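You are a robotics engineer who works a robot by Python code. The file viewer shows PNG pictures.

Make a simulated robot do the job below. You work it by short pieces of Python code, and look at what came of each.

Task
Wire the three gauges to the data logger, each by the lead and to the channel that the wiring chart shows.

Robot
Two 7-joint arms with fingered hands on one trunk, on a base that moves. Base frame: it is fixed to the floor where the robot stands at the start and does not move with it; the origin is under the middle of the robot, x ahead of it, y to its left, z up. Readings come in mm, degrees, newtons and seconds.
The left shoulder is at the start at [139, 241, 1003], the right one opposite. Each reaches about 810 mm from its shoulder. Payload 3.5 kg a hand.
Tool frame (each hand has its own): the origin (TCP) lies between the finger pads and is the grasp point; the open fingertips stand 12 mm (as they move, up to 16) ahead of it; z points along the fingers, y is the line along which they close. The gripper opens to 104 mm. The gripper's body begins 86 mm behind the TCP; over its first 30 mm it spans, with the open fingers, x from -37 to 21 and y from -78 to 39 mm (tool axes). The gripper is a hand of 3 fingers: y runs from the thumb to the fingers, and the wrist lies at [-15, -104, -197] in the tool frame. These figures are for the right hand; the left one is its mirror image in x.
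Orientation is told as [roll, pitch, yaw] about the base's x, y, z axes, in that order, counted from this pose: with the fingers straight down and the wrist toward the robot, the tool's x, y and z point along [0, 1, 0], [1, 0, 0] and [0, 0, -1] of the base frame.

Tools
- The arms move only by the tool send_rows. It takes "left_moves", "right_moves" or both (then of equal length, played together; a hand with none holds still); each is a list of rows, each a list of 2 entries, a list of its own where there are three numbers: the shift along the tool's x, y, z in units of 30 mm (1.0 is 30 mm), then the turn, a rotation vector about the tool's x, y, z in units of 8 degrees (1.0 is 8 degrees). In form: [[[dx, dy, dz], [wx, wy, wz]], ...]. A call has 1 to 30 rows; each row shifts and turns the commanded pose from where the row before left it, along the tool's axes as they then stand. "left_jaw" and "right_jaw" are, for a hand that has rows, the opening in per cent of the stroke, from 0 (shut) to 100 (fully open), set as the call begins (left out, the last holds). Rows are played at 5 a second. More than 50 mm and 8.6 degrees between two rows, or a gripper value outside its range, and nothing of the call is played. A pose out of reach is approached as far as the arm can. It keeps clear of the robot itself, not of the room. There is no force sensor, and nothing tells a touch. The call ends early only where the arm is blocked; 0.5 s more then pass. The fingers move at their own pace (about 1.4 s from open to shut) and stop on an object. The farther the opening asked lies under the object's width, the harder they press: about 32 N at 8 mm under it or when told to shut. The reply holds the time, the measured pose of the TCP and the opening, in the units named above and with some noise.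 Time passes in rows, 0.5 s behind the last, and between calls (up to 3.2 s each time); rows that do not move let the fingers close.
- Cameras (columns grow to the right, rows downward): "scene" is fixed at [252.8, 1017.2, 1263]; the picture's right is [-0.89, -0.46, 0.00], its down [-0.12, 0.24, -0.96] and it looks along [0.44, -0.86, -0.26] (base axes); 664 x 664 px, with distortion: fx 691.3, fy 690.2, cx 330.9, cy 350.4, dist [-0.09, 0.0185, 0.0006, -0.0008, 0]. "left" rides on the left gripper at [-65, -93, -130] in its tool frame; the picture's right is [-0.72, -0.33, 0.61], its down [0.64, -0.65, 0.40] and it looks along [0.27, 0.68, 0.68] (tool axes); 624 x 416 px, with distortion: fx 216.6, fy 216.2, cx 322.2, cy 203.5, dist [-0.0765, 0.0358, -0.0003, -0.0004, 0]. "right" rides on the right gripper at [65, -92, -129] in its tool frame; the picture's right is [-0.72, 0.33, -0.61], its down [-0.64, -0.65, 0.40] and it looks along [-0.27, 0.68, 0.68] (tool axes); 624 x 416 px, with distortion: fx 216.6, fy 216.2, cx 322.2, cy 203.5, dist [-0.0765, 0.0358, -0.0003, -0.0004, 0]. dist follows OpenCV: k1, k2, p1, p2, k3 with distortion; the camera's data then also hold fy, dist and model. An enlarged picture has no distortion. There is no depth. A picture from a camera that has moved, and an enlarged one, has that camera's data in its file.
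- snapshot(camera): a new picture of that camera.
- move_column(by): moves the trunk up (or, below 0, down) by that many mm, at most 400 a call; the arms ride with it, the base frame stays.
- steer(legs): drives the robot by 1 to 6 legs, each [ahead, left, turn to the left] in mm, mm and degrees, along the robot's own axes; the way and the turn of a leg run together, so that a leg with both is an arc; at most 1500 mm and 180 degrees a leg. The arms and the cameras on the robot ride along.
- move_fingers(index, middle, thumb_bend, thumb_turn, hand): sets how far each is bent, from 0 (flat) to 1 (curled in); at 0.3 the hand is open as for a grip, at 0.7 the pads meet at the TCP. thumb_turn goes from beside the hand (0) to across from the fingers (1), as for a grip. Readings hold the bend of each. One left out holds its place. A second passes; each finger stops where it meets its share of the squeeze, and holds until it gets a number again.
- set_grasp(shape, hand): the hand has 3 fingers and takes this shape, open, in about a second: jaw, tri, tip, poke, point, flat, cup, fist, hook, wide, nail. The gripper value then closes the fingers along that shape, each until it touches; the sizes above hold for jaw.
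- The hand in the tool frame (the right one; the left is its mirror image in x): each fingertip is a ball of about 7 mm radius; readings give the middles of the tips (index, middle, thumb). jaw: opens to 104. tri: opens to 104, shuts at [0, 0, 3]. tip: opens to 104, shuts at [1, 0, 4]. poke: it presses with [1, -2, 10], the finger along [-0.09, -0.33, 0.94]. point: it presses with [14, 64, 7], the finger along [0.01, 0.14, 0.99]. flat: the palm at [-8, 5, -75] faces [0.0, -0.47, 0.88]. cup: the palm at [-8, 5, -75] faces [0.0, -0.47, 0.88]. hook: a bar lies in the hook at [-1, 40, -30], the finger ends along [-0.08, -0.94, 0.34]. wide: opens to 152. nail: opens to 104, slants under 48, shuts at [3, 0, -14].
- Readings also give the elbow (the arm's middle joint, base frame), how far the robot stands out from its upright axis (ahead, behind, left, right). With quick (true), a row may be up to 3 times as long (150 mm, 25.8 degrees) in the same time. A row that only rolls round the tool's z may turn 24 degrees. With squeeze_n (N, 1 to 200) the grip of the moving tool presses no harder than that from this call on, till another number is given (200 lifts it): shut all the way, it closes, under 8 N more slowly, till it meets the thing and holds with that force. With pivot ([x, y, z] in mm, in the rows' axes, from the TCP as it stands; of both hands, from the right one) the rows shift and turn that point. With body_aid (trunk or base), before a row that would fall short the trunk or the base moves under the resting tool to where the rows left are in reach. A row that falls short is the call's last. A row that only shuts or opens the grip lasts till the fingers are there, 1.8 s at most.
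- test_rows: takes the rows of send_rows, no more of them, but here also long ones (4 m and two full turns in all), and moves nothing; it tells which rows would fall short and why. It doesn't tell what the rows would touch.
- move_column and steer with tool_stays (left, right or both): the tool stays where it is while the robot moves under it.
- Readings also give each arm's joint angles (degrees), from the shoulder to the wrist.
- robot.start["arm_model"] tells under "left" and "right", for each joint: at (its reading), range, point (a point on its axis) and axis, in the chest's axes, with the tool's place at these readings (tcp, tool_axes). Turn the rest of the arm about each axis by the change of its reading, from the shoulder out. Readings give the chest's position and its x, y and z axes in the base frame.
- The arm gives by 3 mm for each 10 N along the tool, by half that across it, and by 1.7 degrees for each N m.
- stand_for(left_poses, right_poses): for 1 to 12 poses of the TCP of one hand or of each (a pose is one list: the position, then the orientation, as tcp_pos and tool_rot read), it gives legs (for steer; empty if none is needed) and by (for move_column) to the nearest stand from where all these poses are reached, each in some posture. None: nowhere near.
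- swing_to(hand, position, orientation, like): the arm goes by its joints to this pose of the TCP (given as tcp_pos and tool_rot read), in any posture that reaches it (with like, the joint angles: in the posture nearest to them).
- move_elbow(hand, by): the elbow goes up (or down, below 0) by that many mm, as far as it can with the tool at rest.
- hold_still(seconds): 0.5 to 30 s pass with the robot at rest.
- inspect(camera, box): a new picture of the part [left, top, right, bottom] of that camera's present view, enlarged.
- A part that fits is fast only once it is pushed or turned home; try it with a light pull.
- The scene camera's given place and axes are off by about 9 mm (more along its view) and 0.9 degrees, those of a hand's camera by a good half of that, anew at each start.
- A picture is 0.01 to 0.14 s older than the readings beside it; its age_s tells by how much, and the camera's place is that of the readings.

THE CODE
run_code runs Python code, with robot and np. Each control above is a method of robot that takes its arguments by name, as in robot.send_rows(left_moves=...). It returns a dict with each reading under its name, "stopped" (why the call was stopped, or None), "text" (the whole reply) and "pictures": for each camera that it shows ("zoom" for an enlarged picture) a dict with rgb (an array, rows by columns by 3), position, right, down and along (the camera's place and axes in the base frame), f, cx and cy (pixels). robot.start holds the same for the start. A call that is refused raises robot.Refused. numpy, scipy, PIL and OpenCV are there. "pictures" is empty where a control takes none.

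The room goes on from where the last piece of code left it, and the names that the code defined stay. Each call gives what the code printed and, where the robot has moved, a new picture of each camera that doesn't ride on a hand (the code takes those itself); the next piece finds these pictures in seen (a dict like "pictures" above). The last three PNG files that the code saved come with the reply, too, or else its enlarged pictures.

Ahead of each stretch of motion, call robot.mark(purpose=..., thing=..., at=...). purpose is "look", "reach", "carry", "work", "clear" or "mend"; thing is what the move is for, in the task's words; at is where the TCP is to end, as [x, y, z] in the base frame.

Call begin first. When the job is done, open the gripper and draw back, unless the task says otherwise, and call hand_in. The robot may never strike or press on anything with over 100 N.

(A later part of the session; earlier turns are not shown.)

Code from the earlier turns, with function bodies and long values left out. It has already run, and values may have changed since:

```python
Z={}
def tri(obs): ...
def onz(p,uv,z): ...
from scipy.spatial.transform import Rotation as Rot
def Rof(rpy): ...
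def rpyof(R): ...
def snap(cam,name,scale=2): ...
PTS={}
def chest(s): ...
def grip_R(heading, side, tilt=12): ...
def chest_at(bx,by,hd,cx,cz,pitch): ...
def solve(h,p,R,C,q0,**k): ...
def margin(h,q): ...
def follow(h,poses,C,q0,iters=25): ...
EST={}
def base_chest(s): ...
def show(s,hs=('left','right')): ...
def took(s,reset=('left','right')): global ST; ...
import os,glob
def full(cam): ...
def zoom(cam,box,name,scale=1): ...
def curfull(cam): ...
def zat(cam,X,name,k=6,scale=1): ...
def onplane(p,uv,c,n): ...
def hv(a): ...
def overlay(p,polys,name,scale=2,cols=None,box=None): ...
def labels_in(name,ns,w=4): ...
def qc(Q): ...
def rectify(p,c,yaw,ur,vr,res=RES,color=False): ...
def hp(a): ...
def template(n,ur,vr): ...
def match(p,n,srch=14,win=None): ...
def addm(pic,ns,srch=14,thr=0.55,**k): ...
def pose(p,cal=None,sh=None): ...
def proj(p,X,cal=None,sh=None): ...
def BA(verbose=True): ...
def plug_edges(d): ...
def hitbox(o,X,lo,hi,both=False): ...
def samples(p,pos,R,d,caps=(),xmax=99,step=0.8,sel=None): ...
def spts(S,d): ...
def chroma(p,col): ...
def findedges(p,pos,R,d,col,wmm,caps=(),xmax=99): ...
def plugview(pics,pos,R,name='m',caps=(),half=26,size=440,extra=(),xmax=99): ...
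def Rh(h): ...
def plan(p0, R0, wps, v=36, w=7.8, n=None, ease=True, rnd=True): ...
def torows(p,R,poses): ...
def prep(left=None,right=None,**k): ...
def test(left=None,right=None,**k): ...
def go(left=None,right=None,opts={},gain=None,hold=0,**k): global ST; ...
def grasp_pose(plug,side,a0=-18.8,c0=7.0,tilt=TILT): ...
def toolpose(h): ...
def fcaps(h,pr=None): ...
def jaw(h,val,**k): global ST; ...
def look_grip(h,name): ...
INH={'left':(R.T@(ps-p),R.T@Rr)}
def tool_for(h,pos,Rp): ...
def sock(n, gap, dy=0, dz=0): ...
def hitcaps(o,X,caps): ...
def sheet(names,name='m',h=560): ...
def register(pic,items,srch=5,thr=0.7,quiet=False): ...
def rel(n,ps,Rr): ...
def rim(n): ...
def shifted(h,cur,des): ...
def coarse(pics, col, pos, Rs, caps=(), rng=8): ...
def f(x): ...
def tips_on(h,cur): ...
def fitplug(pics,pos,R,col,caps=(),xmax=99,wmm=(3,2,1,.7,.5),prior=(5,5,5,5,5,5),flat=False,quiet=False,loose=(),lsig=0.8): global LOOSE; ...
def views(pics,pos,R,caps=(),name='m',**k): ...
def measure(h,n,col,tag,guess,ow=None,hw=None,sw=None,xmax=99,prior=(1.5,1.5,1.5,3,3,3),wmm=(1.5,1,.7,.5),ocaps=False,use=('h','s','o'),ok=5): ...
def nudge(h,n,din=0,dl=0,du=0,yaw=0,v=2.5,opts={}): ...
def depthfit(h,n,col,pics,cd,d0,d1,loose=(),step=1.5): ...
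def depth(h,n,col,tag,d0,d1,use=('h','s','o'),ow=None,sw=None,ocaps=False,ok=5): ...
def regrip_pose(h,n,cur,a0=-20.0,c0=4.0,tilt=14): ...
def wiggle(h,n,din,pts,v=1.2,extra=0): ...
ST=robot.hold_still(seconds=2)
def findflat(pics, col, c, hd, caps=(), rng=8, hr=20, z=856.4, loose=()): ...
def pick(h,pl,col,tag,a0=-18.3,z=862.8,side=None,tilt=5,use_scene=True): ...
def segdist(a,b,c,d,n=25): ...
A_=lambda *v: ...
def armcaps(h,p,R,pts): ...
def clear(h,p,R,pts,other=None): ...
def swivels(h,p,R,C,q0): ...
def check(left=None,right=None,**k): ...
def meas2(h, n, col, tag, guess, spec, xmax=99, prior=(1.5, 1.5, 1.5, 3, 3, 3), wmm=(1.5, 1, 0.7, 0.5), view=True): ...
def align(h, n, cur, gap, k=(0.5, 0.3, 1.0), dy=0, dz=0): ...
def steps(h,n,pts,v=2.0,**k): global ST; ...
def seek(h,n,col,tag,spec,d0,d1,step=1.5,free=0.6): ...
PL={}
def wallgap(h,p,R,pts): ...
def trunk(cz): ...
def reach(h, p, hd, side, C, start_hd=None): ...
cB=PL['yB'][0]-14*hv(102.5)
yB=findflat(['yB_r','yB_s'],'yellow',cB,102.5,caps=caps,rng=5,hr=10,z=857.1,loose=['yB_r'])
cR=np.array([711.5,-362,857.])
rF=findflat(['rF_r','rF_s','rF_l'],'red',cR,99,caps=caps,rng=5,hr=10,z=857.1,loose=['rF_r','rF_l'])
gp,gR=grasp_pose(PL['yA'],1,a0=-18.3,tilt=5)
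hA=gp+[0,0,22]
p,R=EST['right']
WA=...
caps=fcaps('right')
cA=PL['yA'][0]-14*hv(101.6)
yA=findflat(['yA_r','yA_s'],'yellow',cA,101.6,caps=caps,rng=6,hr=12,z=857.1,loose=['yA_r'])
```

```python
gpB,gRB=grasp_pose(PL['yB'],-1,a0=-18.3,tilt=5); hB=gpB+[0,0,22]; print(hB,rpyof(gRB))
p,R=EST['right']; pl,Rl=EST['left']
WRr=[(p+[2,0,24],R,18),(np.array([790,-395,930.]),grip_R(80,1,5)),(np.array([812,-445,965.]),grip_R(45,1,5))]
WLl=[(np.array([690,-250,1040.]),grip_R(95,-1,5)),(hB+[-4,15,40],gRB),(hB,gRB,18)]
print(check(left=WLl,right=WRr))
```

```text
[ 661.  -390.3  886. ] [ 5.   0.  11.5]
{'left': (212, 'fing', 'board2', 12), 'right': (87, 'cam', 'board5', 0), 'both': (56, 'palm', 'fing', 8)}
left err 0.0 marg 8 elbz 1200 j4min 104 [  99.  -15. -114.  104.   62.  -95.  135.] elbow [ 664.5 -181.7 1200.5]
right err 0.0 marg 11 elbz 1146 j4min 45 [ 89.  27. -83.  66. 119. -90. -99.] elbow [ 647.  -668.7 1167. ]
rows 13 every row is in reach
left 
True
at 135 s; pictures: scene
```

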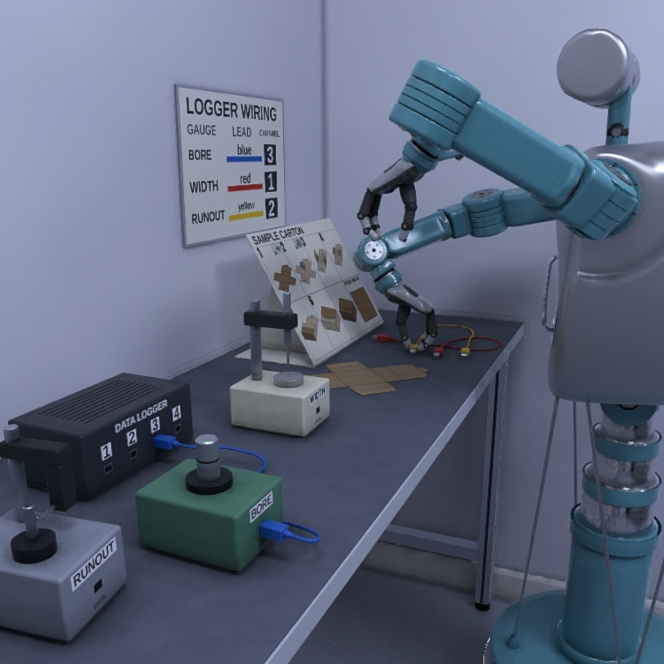

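```python
robot.mark(purpose='reach',thing='yellow lead: plug for the RUNOUT gauge',at=[661,-390,863])
r=go(left=WLl,right=WRr,opts=dict(left_jaw=30))
caps=fcaps('left')
cB=PL['yB'][0]-14*hv(101.5)
zat('left',cB,'yB_l',5,0); zat('scene',cB,'yB_s',12,0); zat('right',cB,'yB_r',6,0)
a=zat('scene',np.array([740,-430,900.]),'now_s',4.5,0); c=snap('right','now_r',0); sheet(['now_s','now_r'],'now',660)
yB=findflat(['yB_l','yB_s'],'yellow',cB,101.5,caps=caps,rng=8,hr=20,z=857.1,loose=['yB_l'])
print(yB[0],np.degrees(np.arctan2(yB[1][1,0],yB[1][0,0])))
views(['yB_l','yB_s'],*yB,caps,name='m',half=40)
```

```text
left meas-cmd [-1.9 -0.9  1.9] [ 0.2  0.2 -0.1]
right meas-cmd [ 0.3 -1.3 -0.8] [-0.1 -0.   0.1]
t 138.0 stopped None base [309.8, -310.7, -1.6] chest [356.3, -310.8, 1208.4] out [636.0, 240.0, 302.0, 420.0]
left [659.1, -391.2, 887.9] [5.2, 0.2, 11.6] w 29.5 q [85.7, -10.8, -105.4, 103.4, 50.2, -107.3, 126.6] elb [663.1, -165.4, 1143.2] tips [[-5.9, 23.4, 4.3], [11.2, 22.9, 4.7], [-0.5, -24.0, 2.8]]
right [812.3, -446.3, 964.2] [-5.0, -0.1, 134.9] w 12.4 q [96.6, 26.7, -98.1, 66.3, 130.5, -83.9, -103.3] elb [650.9, -670.8, 1198.7] tips [[5.9, 12.3, 3.8], [-10.6, 12.6, 4.3], [1.4, -15.5, 3.6]]
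["left joints allow a turn about the tool's z of: [100.0, -40.0]", "right joints allow a turn about the tool's z of: [70.0, -90.0]"]
plug [657.86, -373.98, 856.56] roll,pitch,head [-0.05, 0.38, 101.5] n [75, 185] med 0.048 sd [1.14, 0.1, 0.33, 0.39, 0.22, 0.13] loose [-1.02, -0.45, 2.4]
[ 657.9 -374.   856.6] 101.5019171046742
at 138 s; pictures: scene, now.png, m.png
```

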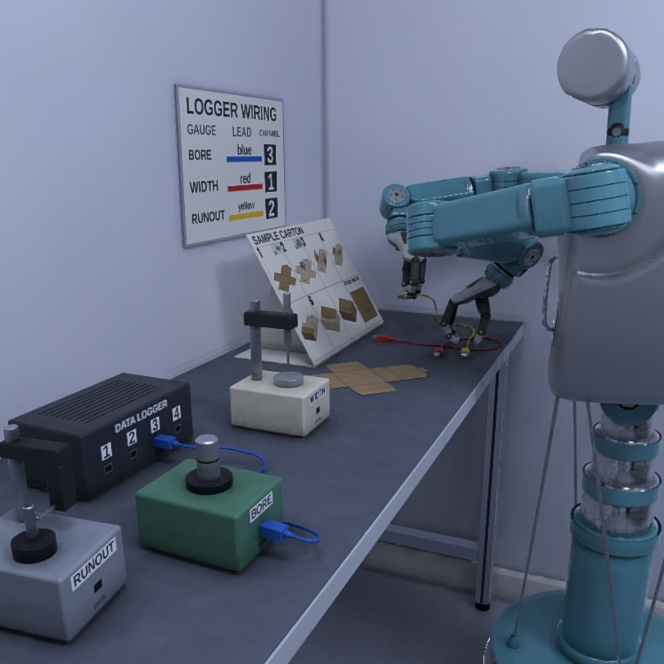

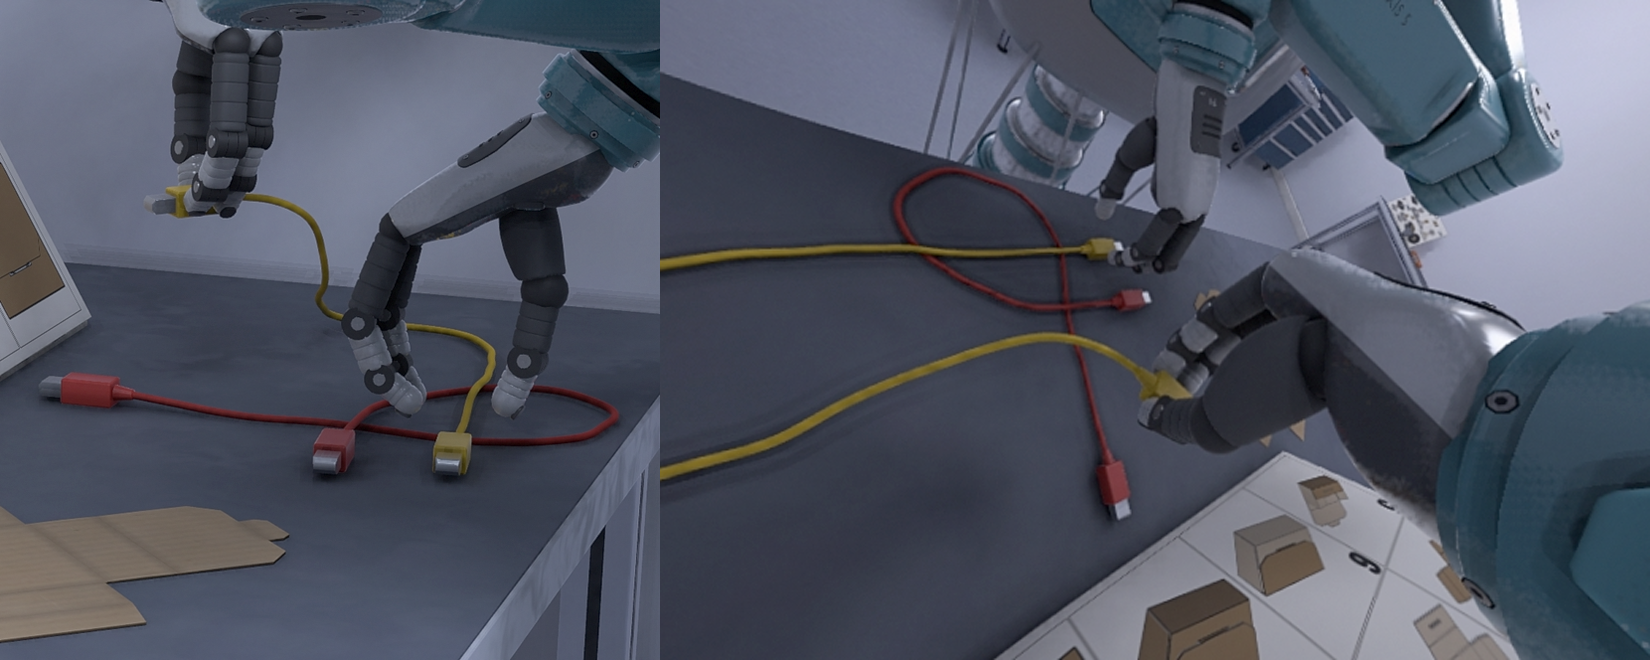

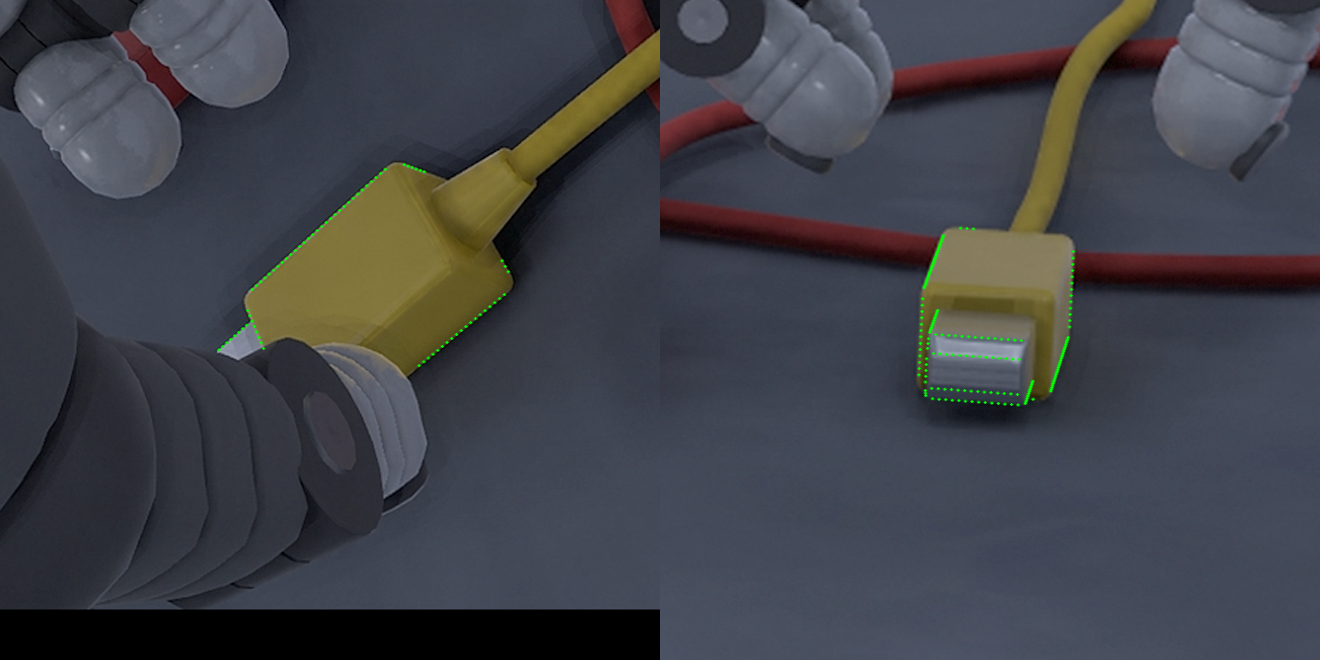

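```python
PL['yB']=(np.array([657.6,-373.1,857.1]),Rh(101.5))
cur=pick('left',PL['yB'],'yellow','pB')
import shutil; shutil.copy('m.png','mB.png')
look_grip('right','gA')
p,R=toolpose('right'); g=(p+R@INH['right'][0],R@INH['right'][1])
curA=fitplug(['gA_h','gA_s'],*g,'yellow',caps=fcaps('right'),wmm=(2,1.2,.8,.5),prior=(1.5,1.5,1.5,4,4,4),loose=['gA_h']); tips_on('right',curA)
```

```text
left meas-cmd [0.9 1.2 1.1] [-0.1 -0.3 -0.1]
t 139.4 stopped None base [309.9, -310.7, -1.6] chest [356.8, -310.7, 1207.5] out [636.0, 240.0, 301.0, 420.0]
left [662.5, -389.8, 863.9] [4.7, -0.1, 11.6] w 29.6 q [77.1, -9.0, -103.4, 101.7, 40.2, -110.0, 121.8] elb [656.3, -151.6, 1094.7] tips [[-6.2, 21.4, 4.5], [11.2, 22.9, 4.7], [-0.5, -24.0, 2.8]]
["left joints allow a turn about the tool's z of: [100.0, -50.0]"]
t 140.1 stopped None base [309.9, -310.7, -1.6] chest [356.8, -310.6, 1207.5] out [636.0, 240.0, 301.0, 420.0]
left [662.3, -390.4, 863.2] [4.7, -0.2, 11.6] w 15.2 q [77.1, -8.9, -103.4, 101.8, 40.1, -110.1, 121.8] elb [656.3, -151.6, 1094.7] tips [[-5.2, 17.1, 5.2], [11.2, 14.5, 3.8], [-0.1, -15.5, 2.9]]
["left joints allow a turn about the tool's z of: [100.0, -50.0]"]
[0.62, 0.64, 0.65, 1.0]
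plug [658.53, -377.8, 857.14] roll,pitch,head [6.64, 8.32, 90.56] n [0, 100] med 0.187 sd [1.42, 0.16, 0.31, 0.95, 1.39, 1.11] loose [0.0, 0.0, 0.0]
tips in plug frame [[-14.5, -21.0, 0.8], [0.4, -14.8, 5.0], [-16.3, 12.0, -0.7]]
in hand [13.  -0.7  7.1] [-174.1  -13.    11.2]
plug [828.15, -432.92, 958.03] roll,pitch,head [-2.13, 1.77, 47.47] n [42, 131] med 0.086 sd [0.52, 1.17, 0.3, 0.46, 0.2, 0.38] loose [-2.5, -0.19, 0.62]
tips in plug frame [[-25.2, 14.8, 2.6], [-9.0, 15.1, 3.4], [-20.6, -14.1, 1.7]]
in hand [-19.9  -2.2   8.2] [178.   -6.8 177.5]
at 140 s; pictures: scene, mB.png, m.png
```

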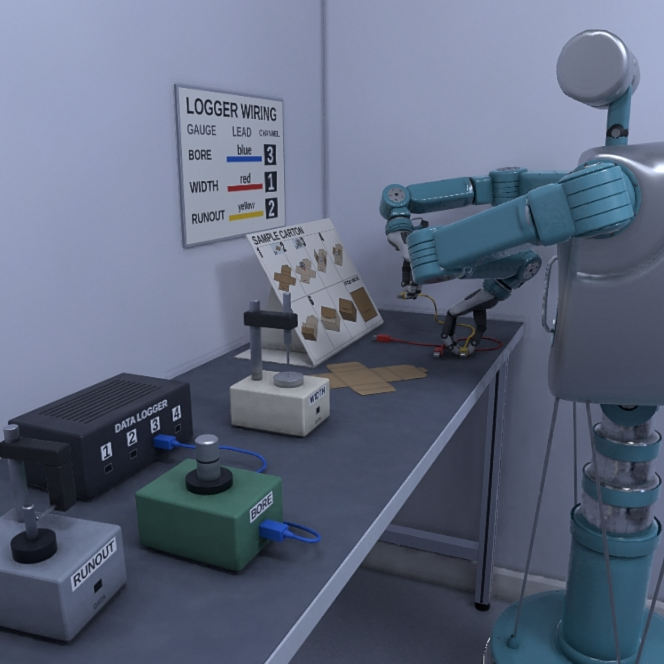

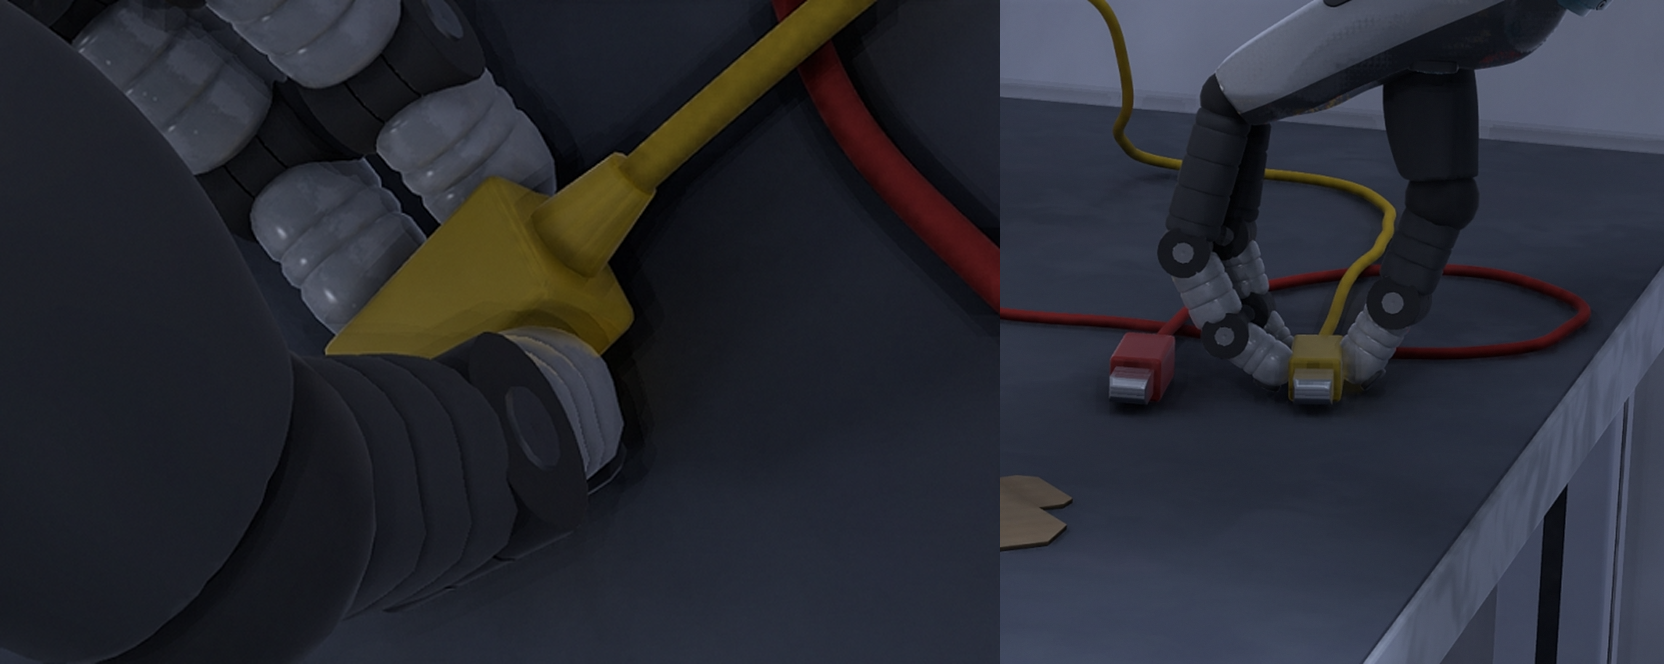

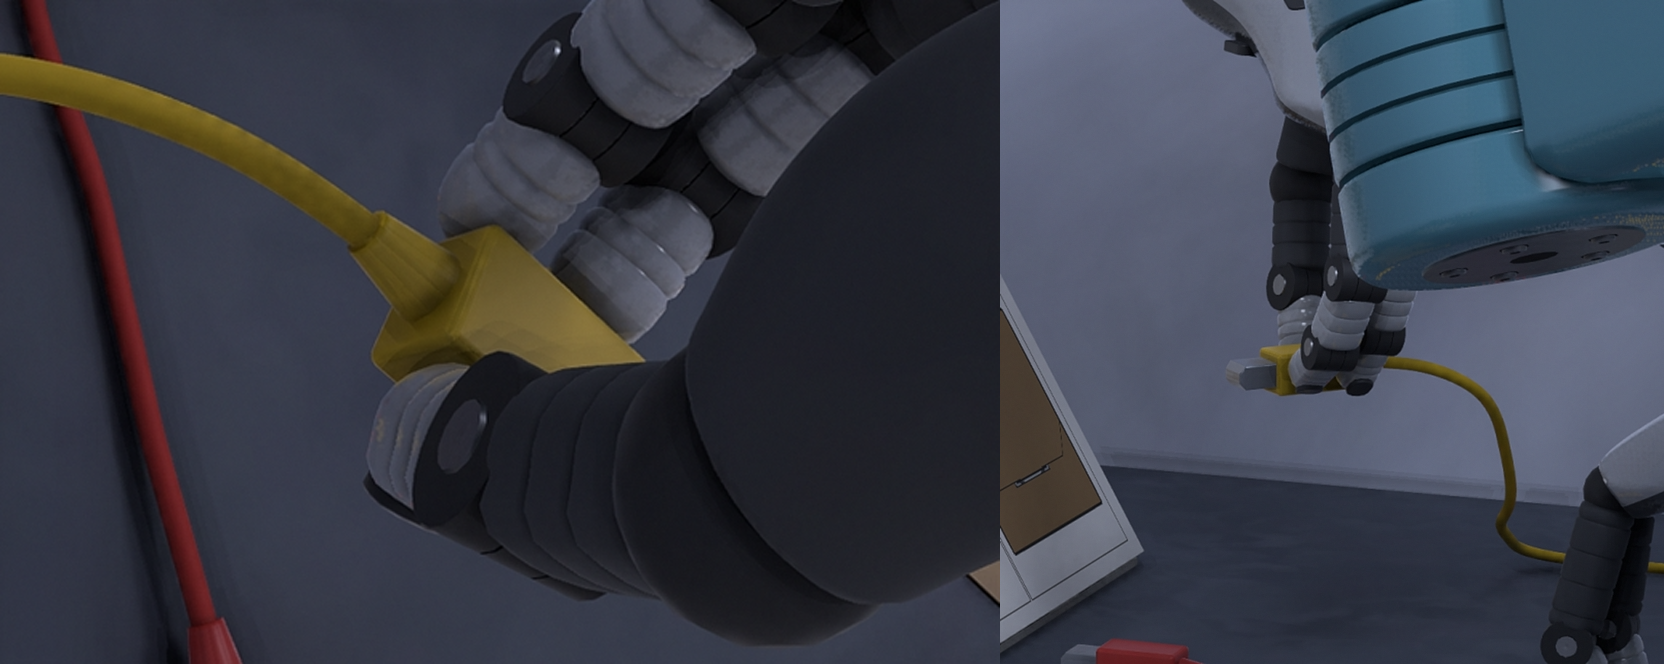

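```python
INH['left']=(np.array([17.8,-0.5,6.8]),Rot.from_euler('xyz',[180,-6,0],degrees=True).as_matrix())
p,R=toolpose('left'); print(p+R@INH['left'][0], np.round(R@INH['left'][1],2))
SC=np.array([252.8,1017.2,1263.])
def occl(h,p,R,pts,X):
    return min((round(segdist(SC,np.array(X,float),a,b,40)-r),k) for k,(a,b,r) in armcaps(h,p,R,pts).items() if k in('upper','fore','wrist','cam','palm'))
def tryp(h,p,hd,C,q0,X=None,tilt=5):
    side=-1 if h=='left' else 1; R=grip_R(hd,side,tilt); p=np.array(p,float)
    q,e,pts=solve(h,p,R,C,q0,iters=80)
    return '%s %s hd%d e%.0f m%.0f q%s elb%s clr%s'%(h[0],np.round(p).astype(int).tolist(),hd,e,margin(h,q),np.round(q).astype(int).tolist(),np.round(pts[3]).astype(int).tolist(),clear(h,p,R,pts))+(' occl%s'%(occl(h,p,R,pts,X),) if X is not None else '')
qr=ST['right_joint angles']; ql=ST['left_joint angles']
for by in (440,500,560):
  for bx in (300,):
    C=chest_at(bx,by,0,48,1208,7.15); print('base',bx,by)
    print(tryp('right',sock('C2',0)[0]-18*hv(3.26)+[0,0,6],3.26,C,qr,PTS['C2']))
    for pl_,hd in (((760,600,1130),90),((740,560,1100),90),((700,560,1080),90),((780,580,1150),60)):
        print(tryp('left',pl_,hd,C,ql,PTS['C2']))
    print(tryp('left',sock('R',0)[0]-18*hv(12)+[0,0,6],12,C,[100,30,-100,110,80,-70,50],PTS['R']))
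```

```text
[ 657.8 -373.1  857.8] [[-0.2 -1.  -0. ]
 [ 1.  -0.2  0. ]
 [-0.  -0.   1. ]]
base 300 440
r [857, 381, 888] hd3 e0 m45 q[73, 22, -70, 68, 94, -65, -59] elb[636, 110, 1096] clr(35, 'fore', 'Wspindle') occl(46, 'palm')
l [760, 600, 1130] hd90 e0 m20 q[123, 44, -93, 124, 77, -89, 78] elb[583, 867, 1309] clr(110, 'fing', 'Rpost') occl(63, 'upper')
l [740, 560, 1100] hd90 e0 m16 q[123, 36, -97, 128, 74, -89, 90] elb[604, 835, 1315] clr(98, 'fing', 'Rframe') occl(72, 'upper')
l [700, 560, 1080] hd90 e0 m7 q[124, 36, -99, 137, 74, -90, 99] elb[603, 835, 1318] clr(81, 'fing', 'Rframe') occl(73, 'upper')
l [780, 580, 1150] hd60 e0 m27 q[113, 47, -81, 117, 82, -79, 41] elb[586, 880, 1273] clr(135, 'fing', 'Rpost') occl(48, 'upper')
l [676, 621, 888] hd12 e0 m17 q[65, 67, -80, 127, 78, -46, -24] elb[492, 947, 1134] clr(31, 'palm', 'Rframe') occl(-10, 'upper')
base 300 500
r [857, 381, 888] hd3 e0 m48 q[72, 30, -68, 70, 97, -67, -65] elb[621, 133, 1097] clr(47, 'fore', 'Wspindle') occl(46, 'palm')
l [760, 600, 1130] hd90 e0 m25 q[125, 32, -96, 119, 78, -89, 86] elb[609, 874, 1332] clr(110, 'fing', 'Rpost') occl(46, 'upper')
l [740, 560, 1100] hd90 e0 m23 q[125, 24, -99, 121, 77, -88, 96] elb[625, 835, 1335] clr(98, 'fing', 'Rframe') occl(52, 'upper')
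l [700, 560, 1080] hd90 e0 m15 q[126, 22, -100, 129, 77, -89, 105] elb[624, 829, 1340] clr(81, 'fing', 'Rframe') occl(53, 'upper')
l [780, 580, 1150] hd60 e0 m31 q[115, 36, -83, 113, 80, -79, 49] elb[615, 894, 1290] clr(135, 'fing', 'Rpost') occl(34, 'upper')
l [676, 621, 888] hd12 e0 m17 q[67, 56, -81, 127, 67, -50, -10] elb[535, 975, 1112] clr(31, 'palm', 'Rframe') occl(-9, 'upper')
base 300 560
r [857, 381, 888] hd3 e0 m45 q[70, 36, -66, 70, 100, -70, -72] elb[605, 163, 1100] clr(63, 'fore', 'Wspindle') occl(46, 'palm')
l [760, 600, 1130] hd90 e0 m27 q[127, 20, -97, 112, 80, -88, 90] elb[625, 875, 1347] clr(110, 'fing', 'Rpost') occl(17, 'upper')
l [740, 560, 1100] hd90 e0 m27 q[125, 12, -99, 112, 79, -88, 98] elb[635, 834, 1344] clr(98, 'fing', 'Rframe') occl(19, 'upper')
l [700, 560, 1080] hd90 e0 m24 q[127, 10, -100, 120, 79, -88, 108] elb[633, 826, 1350] clr(81, 'fing', 'Rframe') occl(20, 'upper')
l [780, 580, 1150] hd60 e0 m36 q[117, 25, -85, 107, 78, -79, 54] elb[636, 902, 1304] clr(135, 'fing', 'Rpost') occl(10, 'upper')
l [676, 621, 888] hd12 e0 m19 q[68, 45, -83, 125, 60, -54, 2] elb[575, 992, 1095] clr(31, 'palm', 'Rframe') occl(-10, 'upper')
at 140 s; pictures: none, as the robot has not moved
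```

```python
s=robot.snapshot(camera='left'); print([k for k in s if k!='pictures']); print(s['text'][:600])
look_grip('left','pB')
p,R=EST['right']; pl,Rl=EST['left']
WRr=[(np.array([795,-445,1040.]),grip_R(35,1,5)),(np.array([765,-415,1180.]),grip_R(8,1,5))]
WLl=[(pl+[0,0,25],Rl,16),(np.array([668,-370,990.]),grip_R(100,-1,5)),(np.array([690,-240,1120.]),grip_R(92,-1,5)),(np.array([715,-85,1180.]),grip_R(85,-1,5))]
print(check(left=WLl,right=WRr))
```

```text
['stopped', 'text', 'taken']
taken
{'left': (209, 'fing', 'board2', 0), 'right': (127, 'thumb', 'board5', 0), 'both': (57, 'palm', 'fing', 4)}
left err 0.0 marg 2 elbz 1105 j4min 102 [131.  62. -86. 133.  89. -93.  65.] elbow [ 527.8  177.7 1300. ]
right err 0.0 marg 30 elbz 1197 j4min 68 [109.  37. -73.  92. 121. -81. -40.] elbow [ 616.9 -717.6 1263.7]
rows 16 every row is in reach
left 
True
at 140 s; pictures: scene, m.png
```

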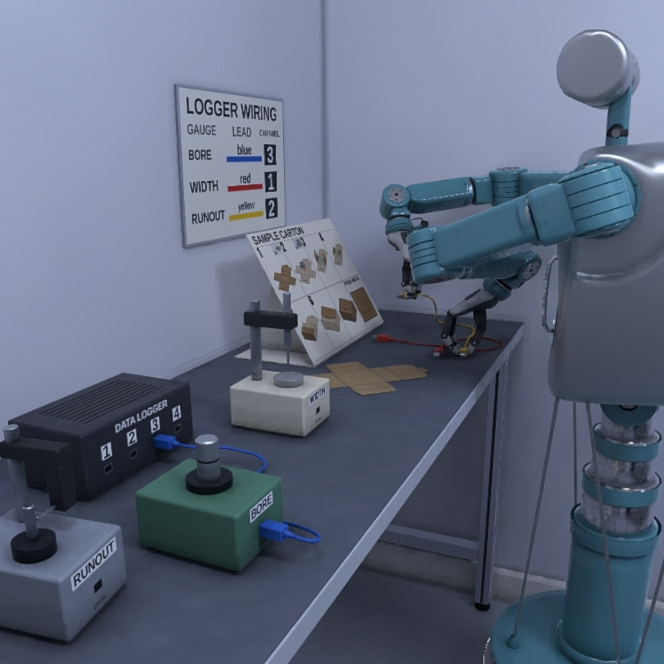

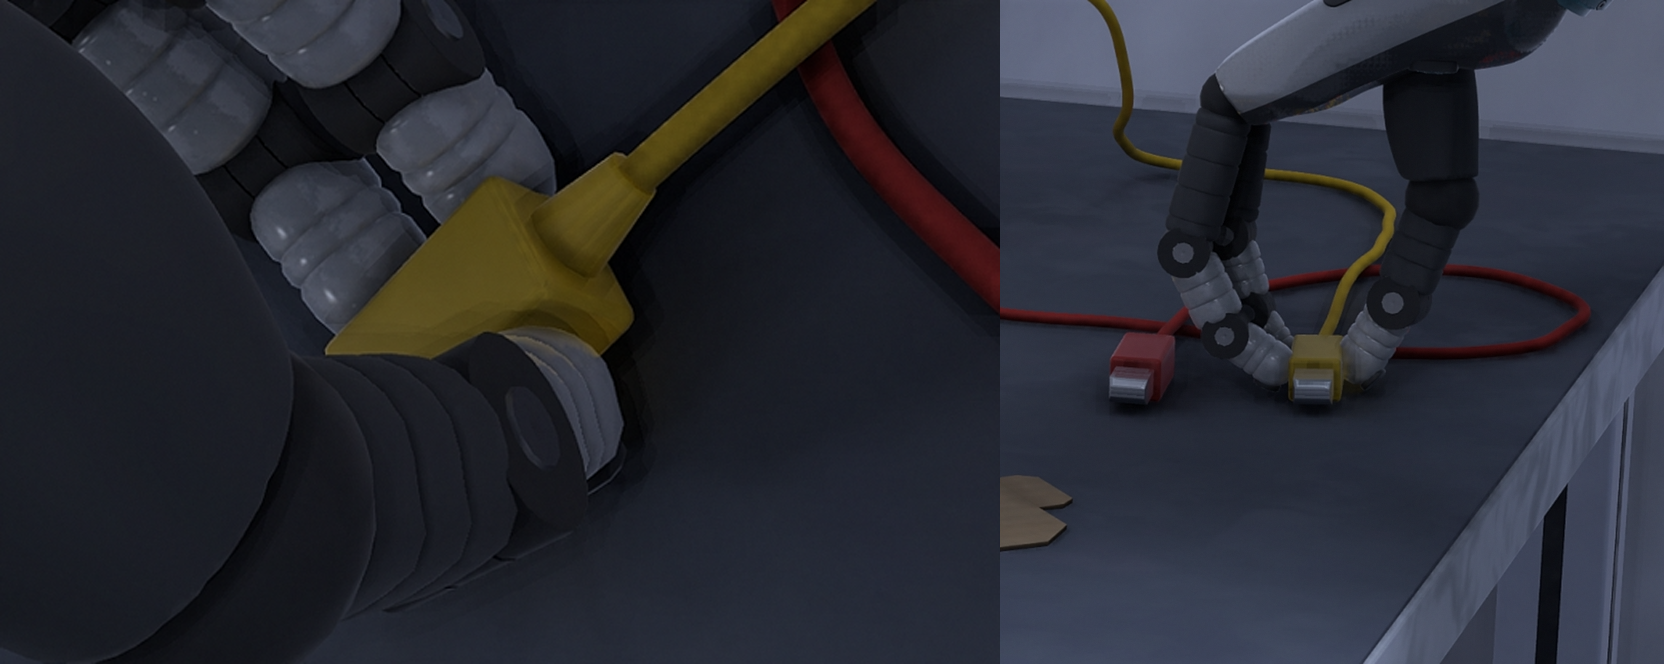

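```python
def elb(h,W,other=None):
    PS,_=prep(**{h:W}); O=follow(h,PS[h],chest(ST),ST[h+'_joint angles'],10)
    return [int(o[3][3][1]) for o in O],[int(o[2]) for o in O]
WRr=[(np.array([805,-425,1050.]),grip_R(42,1,5)),(np.array([785,-345,1180.]),grip_R(30,1,5))]
WLl=[(pl+[0,0,25],Rl,16),(np.array([672,-365,990.]),grip_R(100,-1,5)),(np.array([705,-220,1120.]),grip_R(90,-1,5)),(np.array([750,-30,1180.]),grip_R(80,-1,5))]
print(elb('right',WRr),elb('left',WLl))
print(check(left=WLl,right=WRr))
```

```text
([-670, -671, -669, -665, -659, -650, -640, -630, -625], [29, 27, 26, 25, 25, 26, 25, 25, 25]) ([-153, -152, -147, -140, -128, -107, -77, -45, -12, 21, 55, 89, 122, 149, 171, 187, 196, 200], [4, 3, 2, 2, 2, 5, 8, 11, 14, 12, 11, 10, 9, 10, 12, 15, 17, 19])
{'left': (180, 'fing', 'Wspindle', 17), 'right': (125, 'thumb', 'board5', 0), 'both': (56, 'palm', 'fing', 4)}
left err 0.0 marg 2 elbz 1104 j4min 102 [127.  70. -86. 125.  87. -88.  45.] elbow [ 501.6  200.1 1270.8]
right err 0.0 marg 23 elbz 1197 j4min 67 [108.  17. -72.  70. 124. -92. -61.] elbow [ 658.4 -622.8 1266.8]
rows 18 every row is in reach
left 
True
at 140 s; pictures: scene
```

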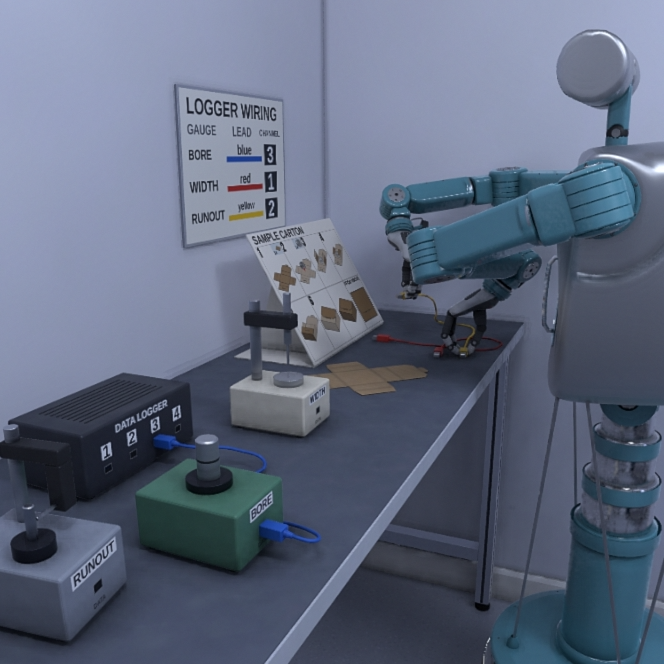

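```python
robot.mark(purpose='carry',thing='yellow lead',at=[720,-30,1190])
r=go(left=[(pl+[0,0,28],Rl)],v=14)
print(ST['left_bend'])
look_grip('left','pB')
p,R=toolpose('left'); g=(p+R@INH['left'][0],R@INH['left'][1])
curB=fitplug(['pB_h','pB_s'],*g,'yellow',caps=fcaps('left'),wmm=(2,1.2,.8,.5),prior=(1.5,1.5,1.5,4,4,4),loose=['pB_h']); tips_on('left',curB)
```

```text
left meas-cmd [-0.6  1.4 -2.8] [ 0.  -0.2 -0. ]
t 141.2 stopped None base [309.9, -310.7, -1.6] chest [356.6, -310.6, 1208.0] out [636.0, 240.0, 300.0, 420.0]
left [661.0, -389.6, 888.0] [4.8, 0.0, 11.5] w 13.3 q [76.1, -8.1, -98.3, 104.2, 39.3, -114.7, 118.6] elb [655.6, -147.6, 1094.5] tips [[-6.1, 14.4, 3.6], [10.9, 14.4, 3.9], [0.2, -13.9, 2.3]]
["left joints allow a turn about the tool's z of: [170.0, -50.0]"]
[0.65, 0.65, 0.65, 1.0]
plug [658.9, -371.42, 883.43] roll,pitch,head [-0.56, -0.46, 104.16] n [39, 147] med 0.121 sd [0.74, 0.08, 0.22, 0.63, 0.41, 0.3] loose [-1.34, -0.02, -0.06]
tips in plug frame [[-24.9, -12.0, 1.9], [-8.0, -12.8, 2.8], [-17.4, 16.0, 3.9]]
in hand [18.   1.3  7.4] [179.7  -4.3  -2.7]
at 141 s; pictures: scene, m.png
```

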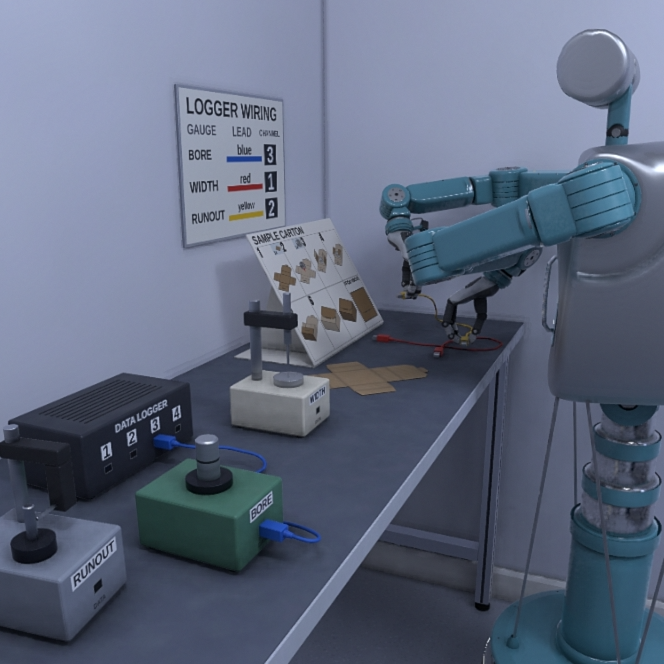

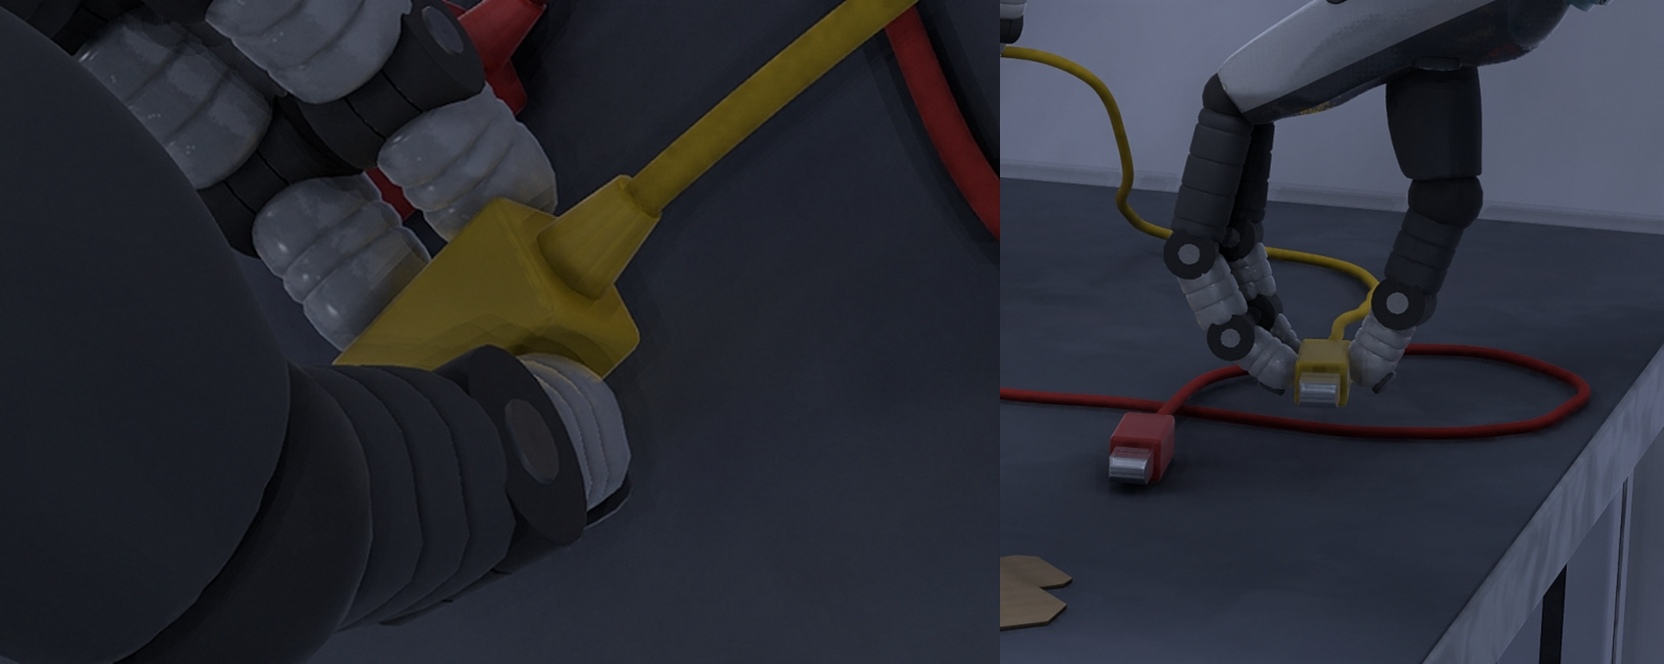

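```python
WRr=[(np.array([797,-425,1050.]),grip_R(42,1,5)),(np.array([758,-345,1190.]),grip_R(28,1,5))]
WLl=[(np.array([676,-350,990.]),grip_R(99,-1,5)),(np.array([700,-215,1125.]),grip_R(88,-1,5)),(np.array([725,-35,1190.]),grip_R(75,-1,5))]
print(elb('right',WRr),elb('left',WLl))
if check(left=WLl,right=WRr,v=32):
    r=go(left=WLl,right=WRr,v=32)
    a=zat('scene',np.array([740,-260,1030.]),'now_s',2.6,0); c=snap('right','now_r',0); sheet(['now_s','now_r'],'m',660)
```

```text
([-672, -675, -675, -674, -670, -664, -656, -649, -644], [29, 28, 27, 27, 28, 28, 28, 28, 28]) ([-144, -133, -119, -100, -73, -43, -11, 21, 54, 89, 122, 152, 175, 192, 201, 205], [0, 0, 0, 2, 5, 9, 12, 11, 10, 9, 8, 8, 9, 12, 14, 16])
{'left': (196, 'fing', 'Wspindle', 16), 'right': (126, 'thumb', 'board5', 0), 'both': (58, 'palm', 'fing', 2)}
left err 0.6 marg 0 elbz 1113 j4min 106 [127.  72. -82. 128.  92. -89.  41.] elbow [ 490.5  205.4 1268.4]
right err 0.0 marg 25 elbz 1198 j4min 67 [108.  21. -71.  79. 125. -89. -54.] elbow [ 652.  -641.4 1271.2]
rows 17 every row is in reach
left 
left meas-cmd [ 0.9  1.4 -2. ] [ 0.2 -0.3  0. ]
right meas-cmd [ 0.7 -0.5  0.9] [ 0.1 -0.  -0. ]
t 145.1 stopped None base [309.9, -310.7, -1.6] chest [356.8, -310.8, 1207.6] out [553.0, 240.0, 586.0, 395.0]
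left [725.9, -33.6, 1188.0] [4.7, 0.2, -15.0] w 14.0 q [126.2, 72.5, -80.7, 127.4, 91.6, -89.2, 41.0] elb [491.4, 205.5, 1265.9] tips [[-6.1, 14.4, 3.6], [11.2, 14.2, 2.6], [0.2, -13.9, 2.3]]
right [758.7, -345.5, 1190.9] [-5.0, 0.1, 118.0] w 12.4 q [120.9, 22.6, -90.9, 78.7, 140.1, -80.0, -62.6] elb [632.2, -645.7, 1322.3] tips [[6.3, 11.8, 5.2], [-10.6, 13.3, 2.8], [0.2, -16.7, 3.5]]
["left joints allow a turn about the tool's z of: [190.0, -150.0]", "right joints allow a turn about the tool's z of: [240.0, -60.0]"]
at 145 s; pictures: scene, m.png
```

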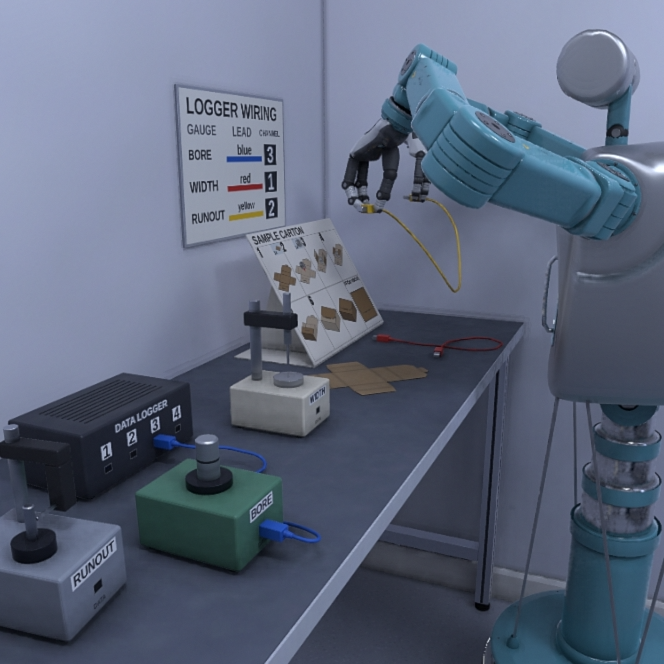

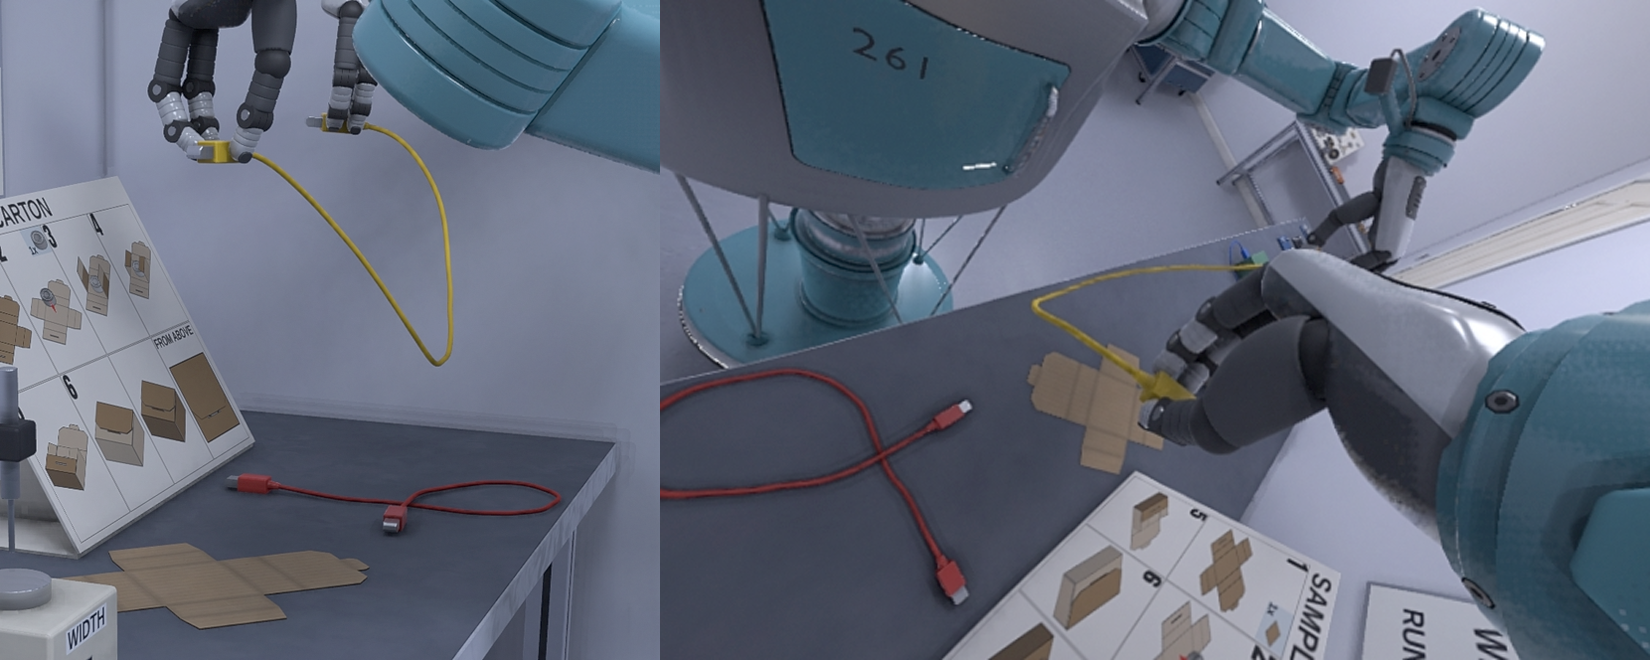

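```python
for uv in [(354,115),(302,62),(325,55)]: print(onz(Z['now_r'],uv,0))
print(tri([(seen['scene'],(457,292)),(Z['now_r'],((1035-660)/1.587,303/1.587))]))
for h in('right','left'):
    look_grip(h,'g'+h); shutil.copy('m.png','m'+h+'.png')
    p,R=toolpose(h); g=(p+R@INH[h][0],R@INH[h][1])
    c_=fitplug(['g'+h+'_h','g'+h+'_s'],*g,'yellow',caps=fcaps(h),wmm=(2,1.2,.8,.5),prior=(1.5,1.5,1.5,4,4,4),loose=['g'+h+'_h']); tips_on(h,c_)
import os; os.remove('m.png')
```

```text
[-353.3 2558.7    0. ]
[-1076.7  1850.6     0. ]
[-1408.2  2578.4     0. ]
Traceback (most recent call last):
  File "code108", line 2, in <module>
    print(tri([(seen['scene'],(457,292)),(Z['now_r'],((1035-660)/1.587,303/1.587))]))
          ~~~^^^^^^^^^^^^^^^^^^^^^^^^^^^^^^^^^^^^^^^^^^^^^^^^^^^^^^^^^^^^^^^^^^^^^^^
  File "code6", line 21, in tri
    o,d=ray(p,uv);M=np.eye(3)-np.outer(d,d);A+=M;b+=M@o;rs.append((o,M))
        ~~~^^^^^^
  File "code11", line 26, in ray
    o,A=pose(p); n=norm_uv(p,uv); v=A@np.array([n[0],n[1],1]); return o,v/np.linalg.norm(v)
        ~~~~^^^
  File "code22", line 40, in pose
    c=(CAL if cal is None else cal)[p['cam']]
                                    ~^^^^^^^
KeyError: 'cam'
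at 145 s; pictures: none, as the robot has not moved
```

```python
seen['scene']['cam']='scene'
print(tri([(seen['scene'],(457,292)),(Z['now_r'],((1035-660)/1.587,303/1.587))]))
for h in('right','left'):
    look_grip(h,'g'+h); shutil.copy('m.png','m'+h+'.png')
    p,R=toolpose(h); g=(p+R@INH[h][0],R@INH[h][1])
    c_=fitplug(['g'+h+'_h','g'+h+'_s'],*g,'yellow',caps=fcaps(h),wmm=(2,1.2,.8,.5),prior=(1.5,1.5,1.5,4,4,4),loose=['g'+h+'_h']); tips_on(h,c_)
import os; os.remove('m.png')
```

```text
(array([ 650.2, -290.8, 1007.5]), array([4.6, 4.6]))
plug [776.77, -338.16, 1185.08] roll,pitch,head [2.63, -5.82, 29.18] n [38, 77] med 0.042 sd [0.19, 0.97, 0.11, 0.56, 0.27, 0.54] loose [-0.35, 0.05, 0.31]
tips in plug frame [[-25.2, 14.0, 1.8], [-8.2, 15.3, 3.9], [-19.6, -14.5, 4.8]]
in hand [-19.2  -1.6   7.3] [-177.2    0.8  178.8]
plug [731.6, -16.0, 1184.64] roll,pitch,head [1.19, -2.9, 76.82] n [43, 163] med 0.068 sd [0.59, 0.46, 0.06, 0.27, 0.13, 0.42] loose [-0.2, -0.12, 0.43]
tips in plug frame [[-24.8, -12.6, 1.6], [-7.5, -12.9, 3.2], [-17.6, 15.5, 2.6]]
in hand [18.2  1.   5.8] [-178.9   -1.8   -1.8]
at 145 s; pictures: mright.png, mleft.png
```

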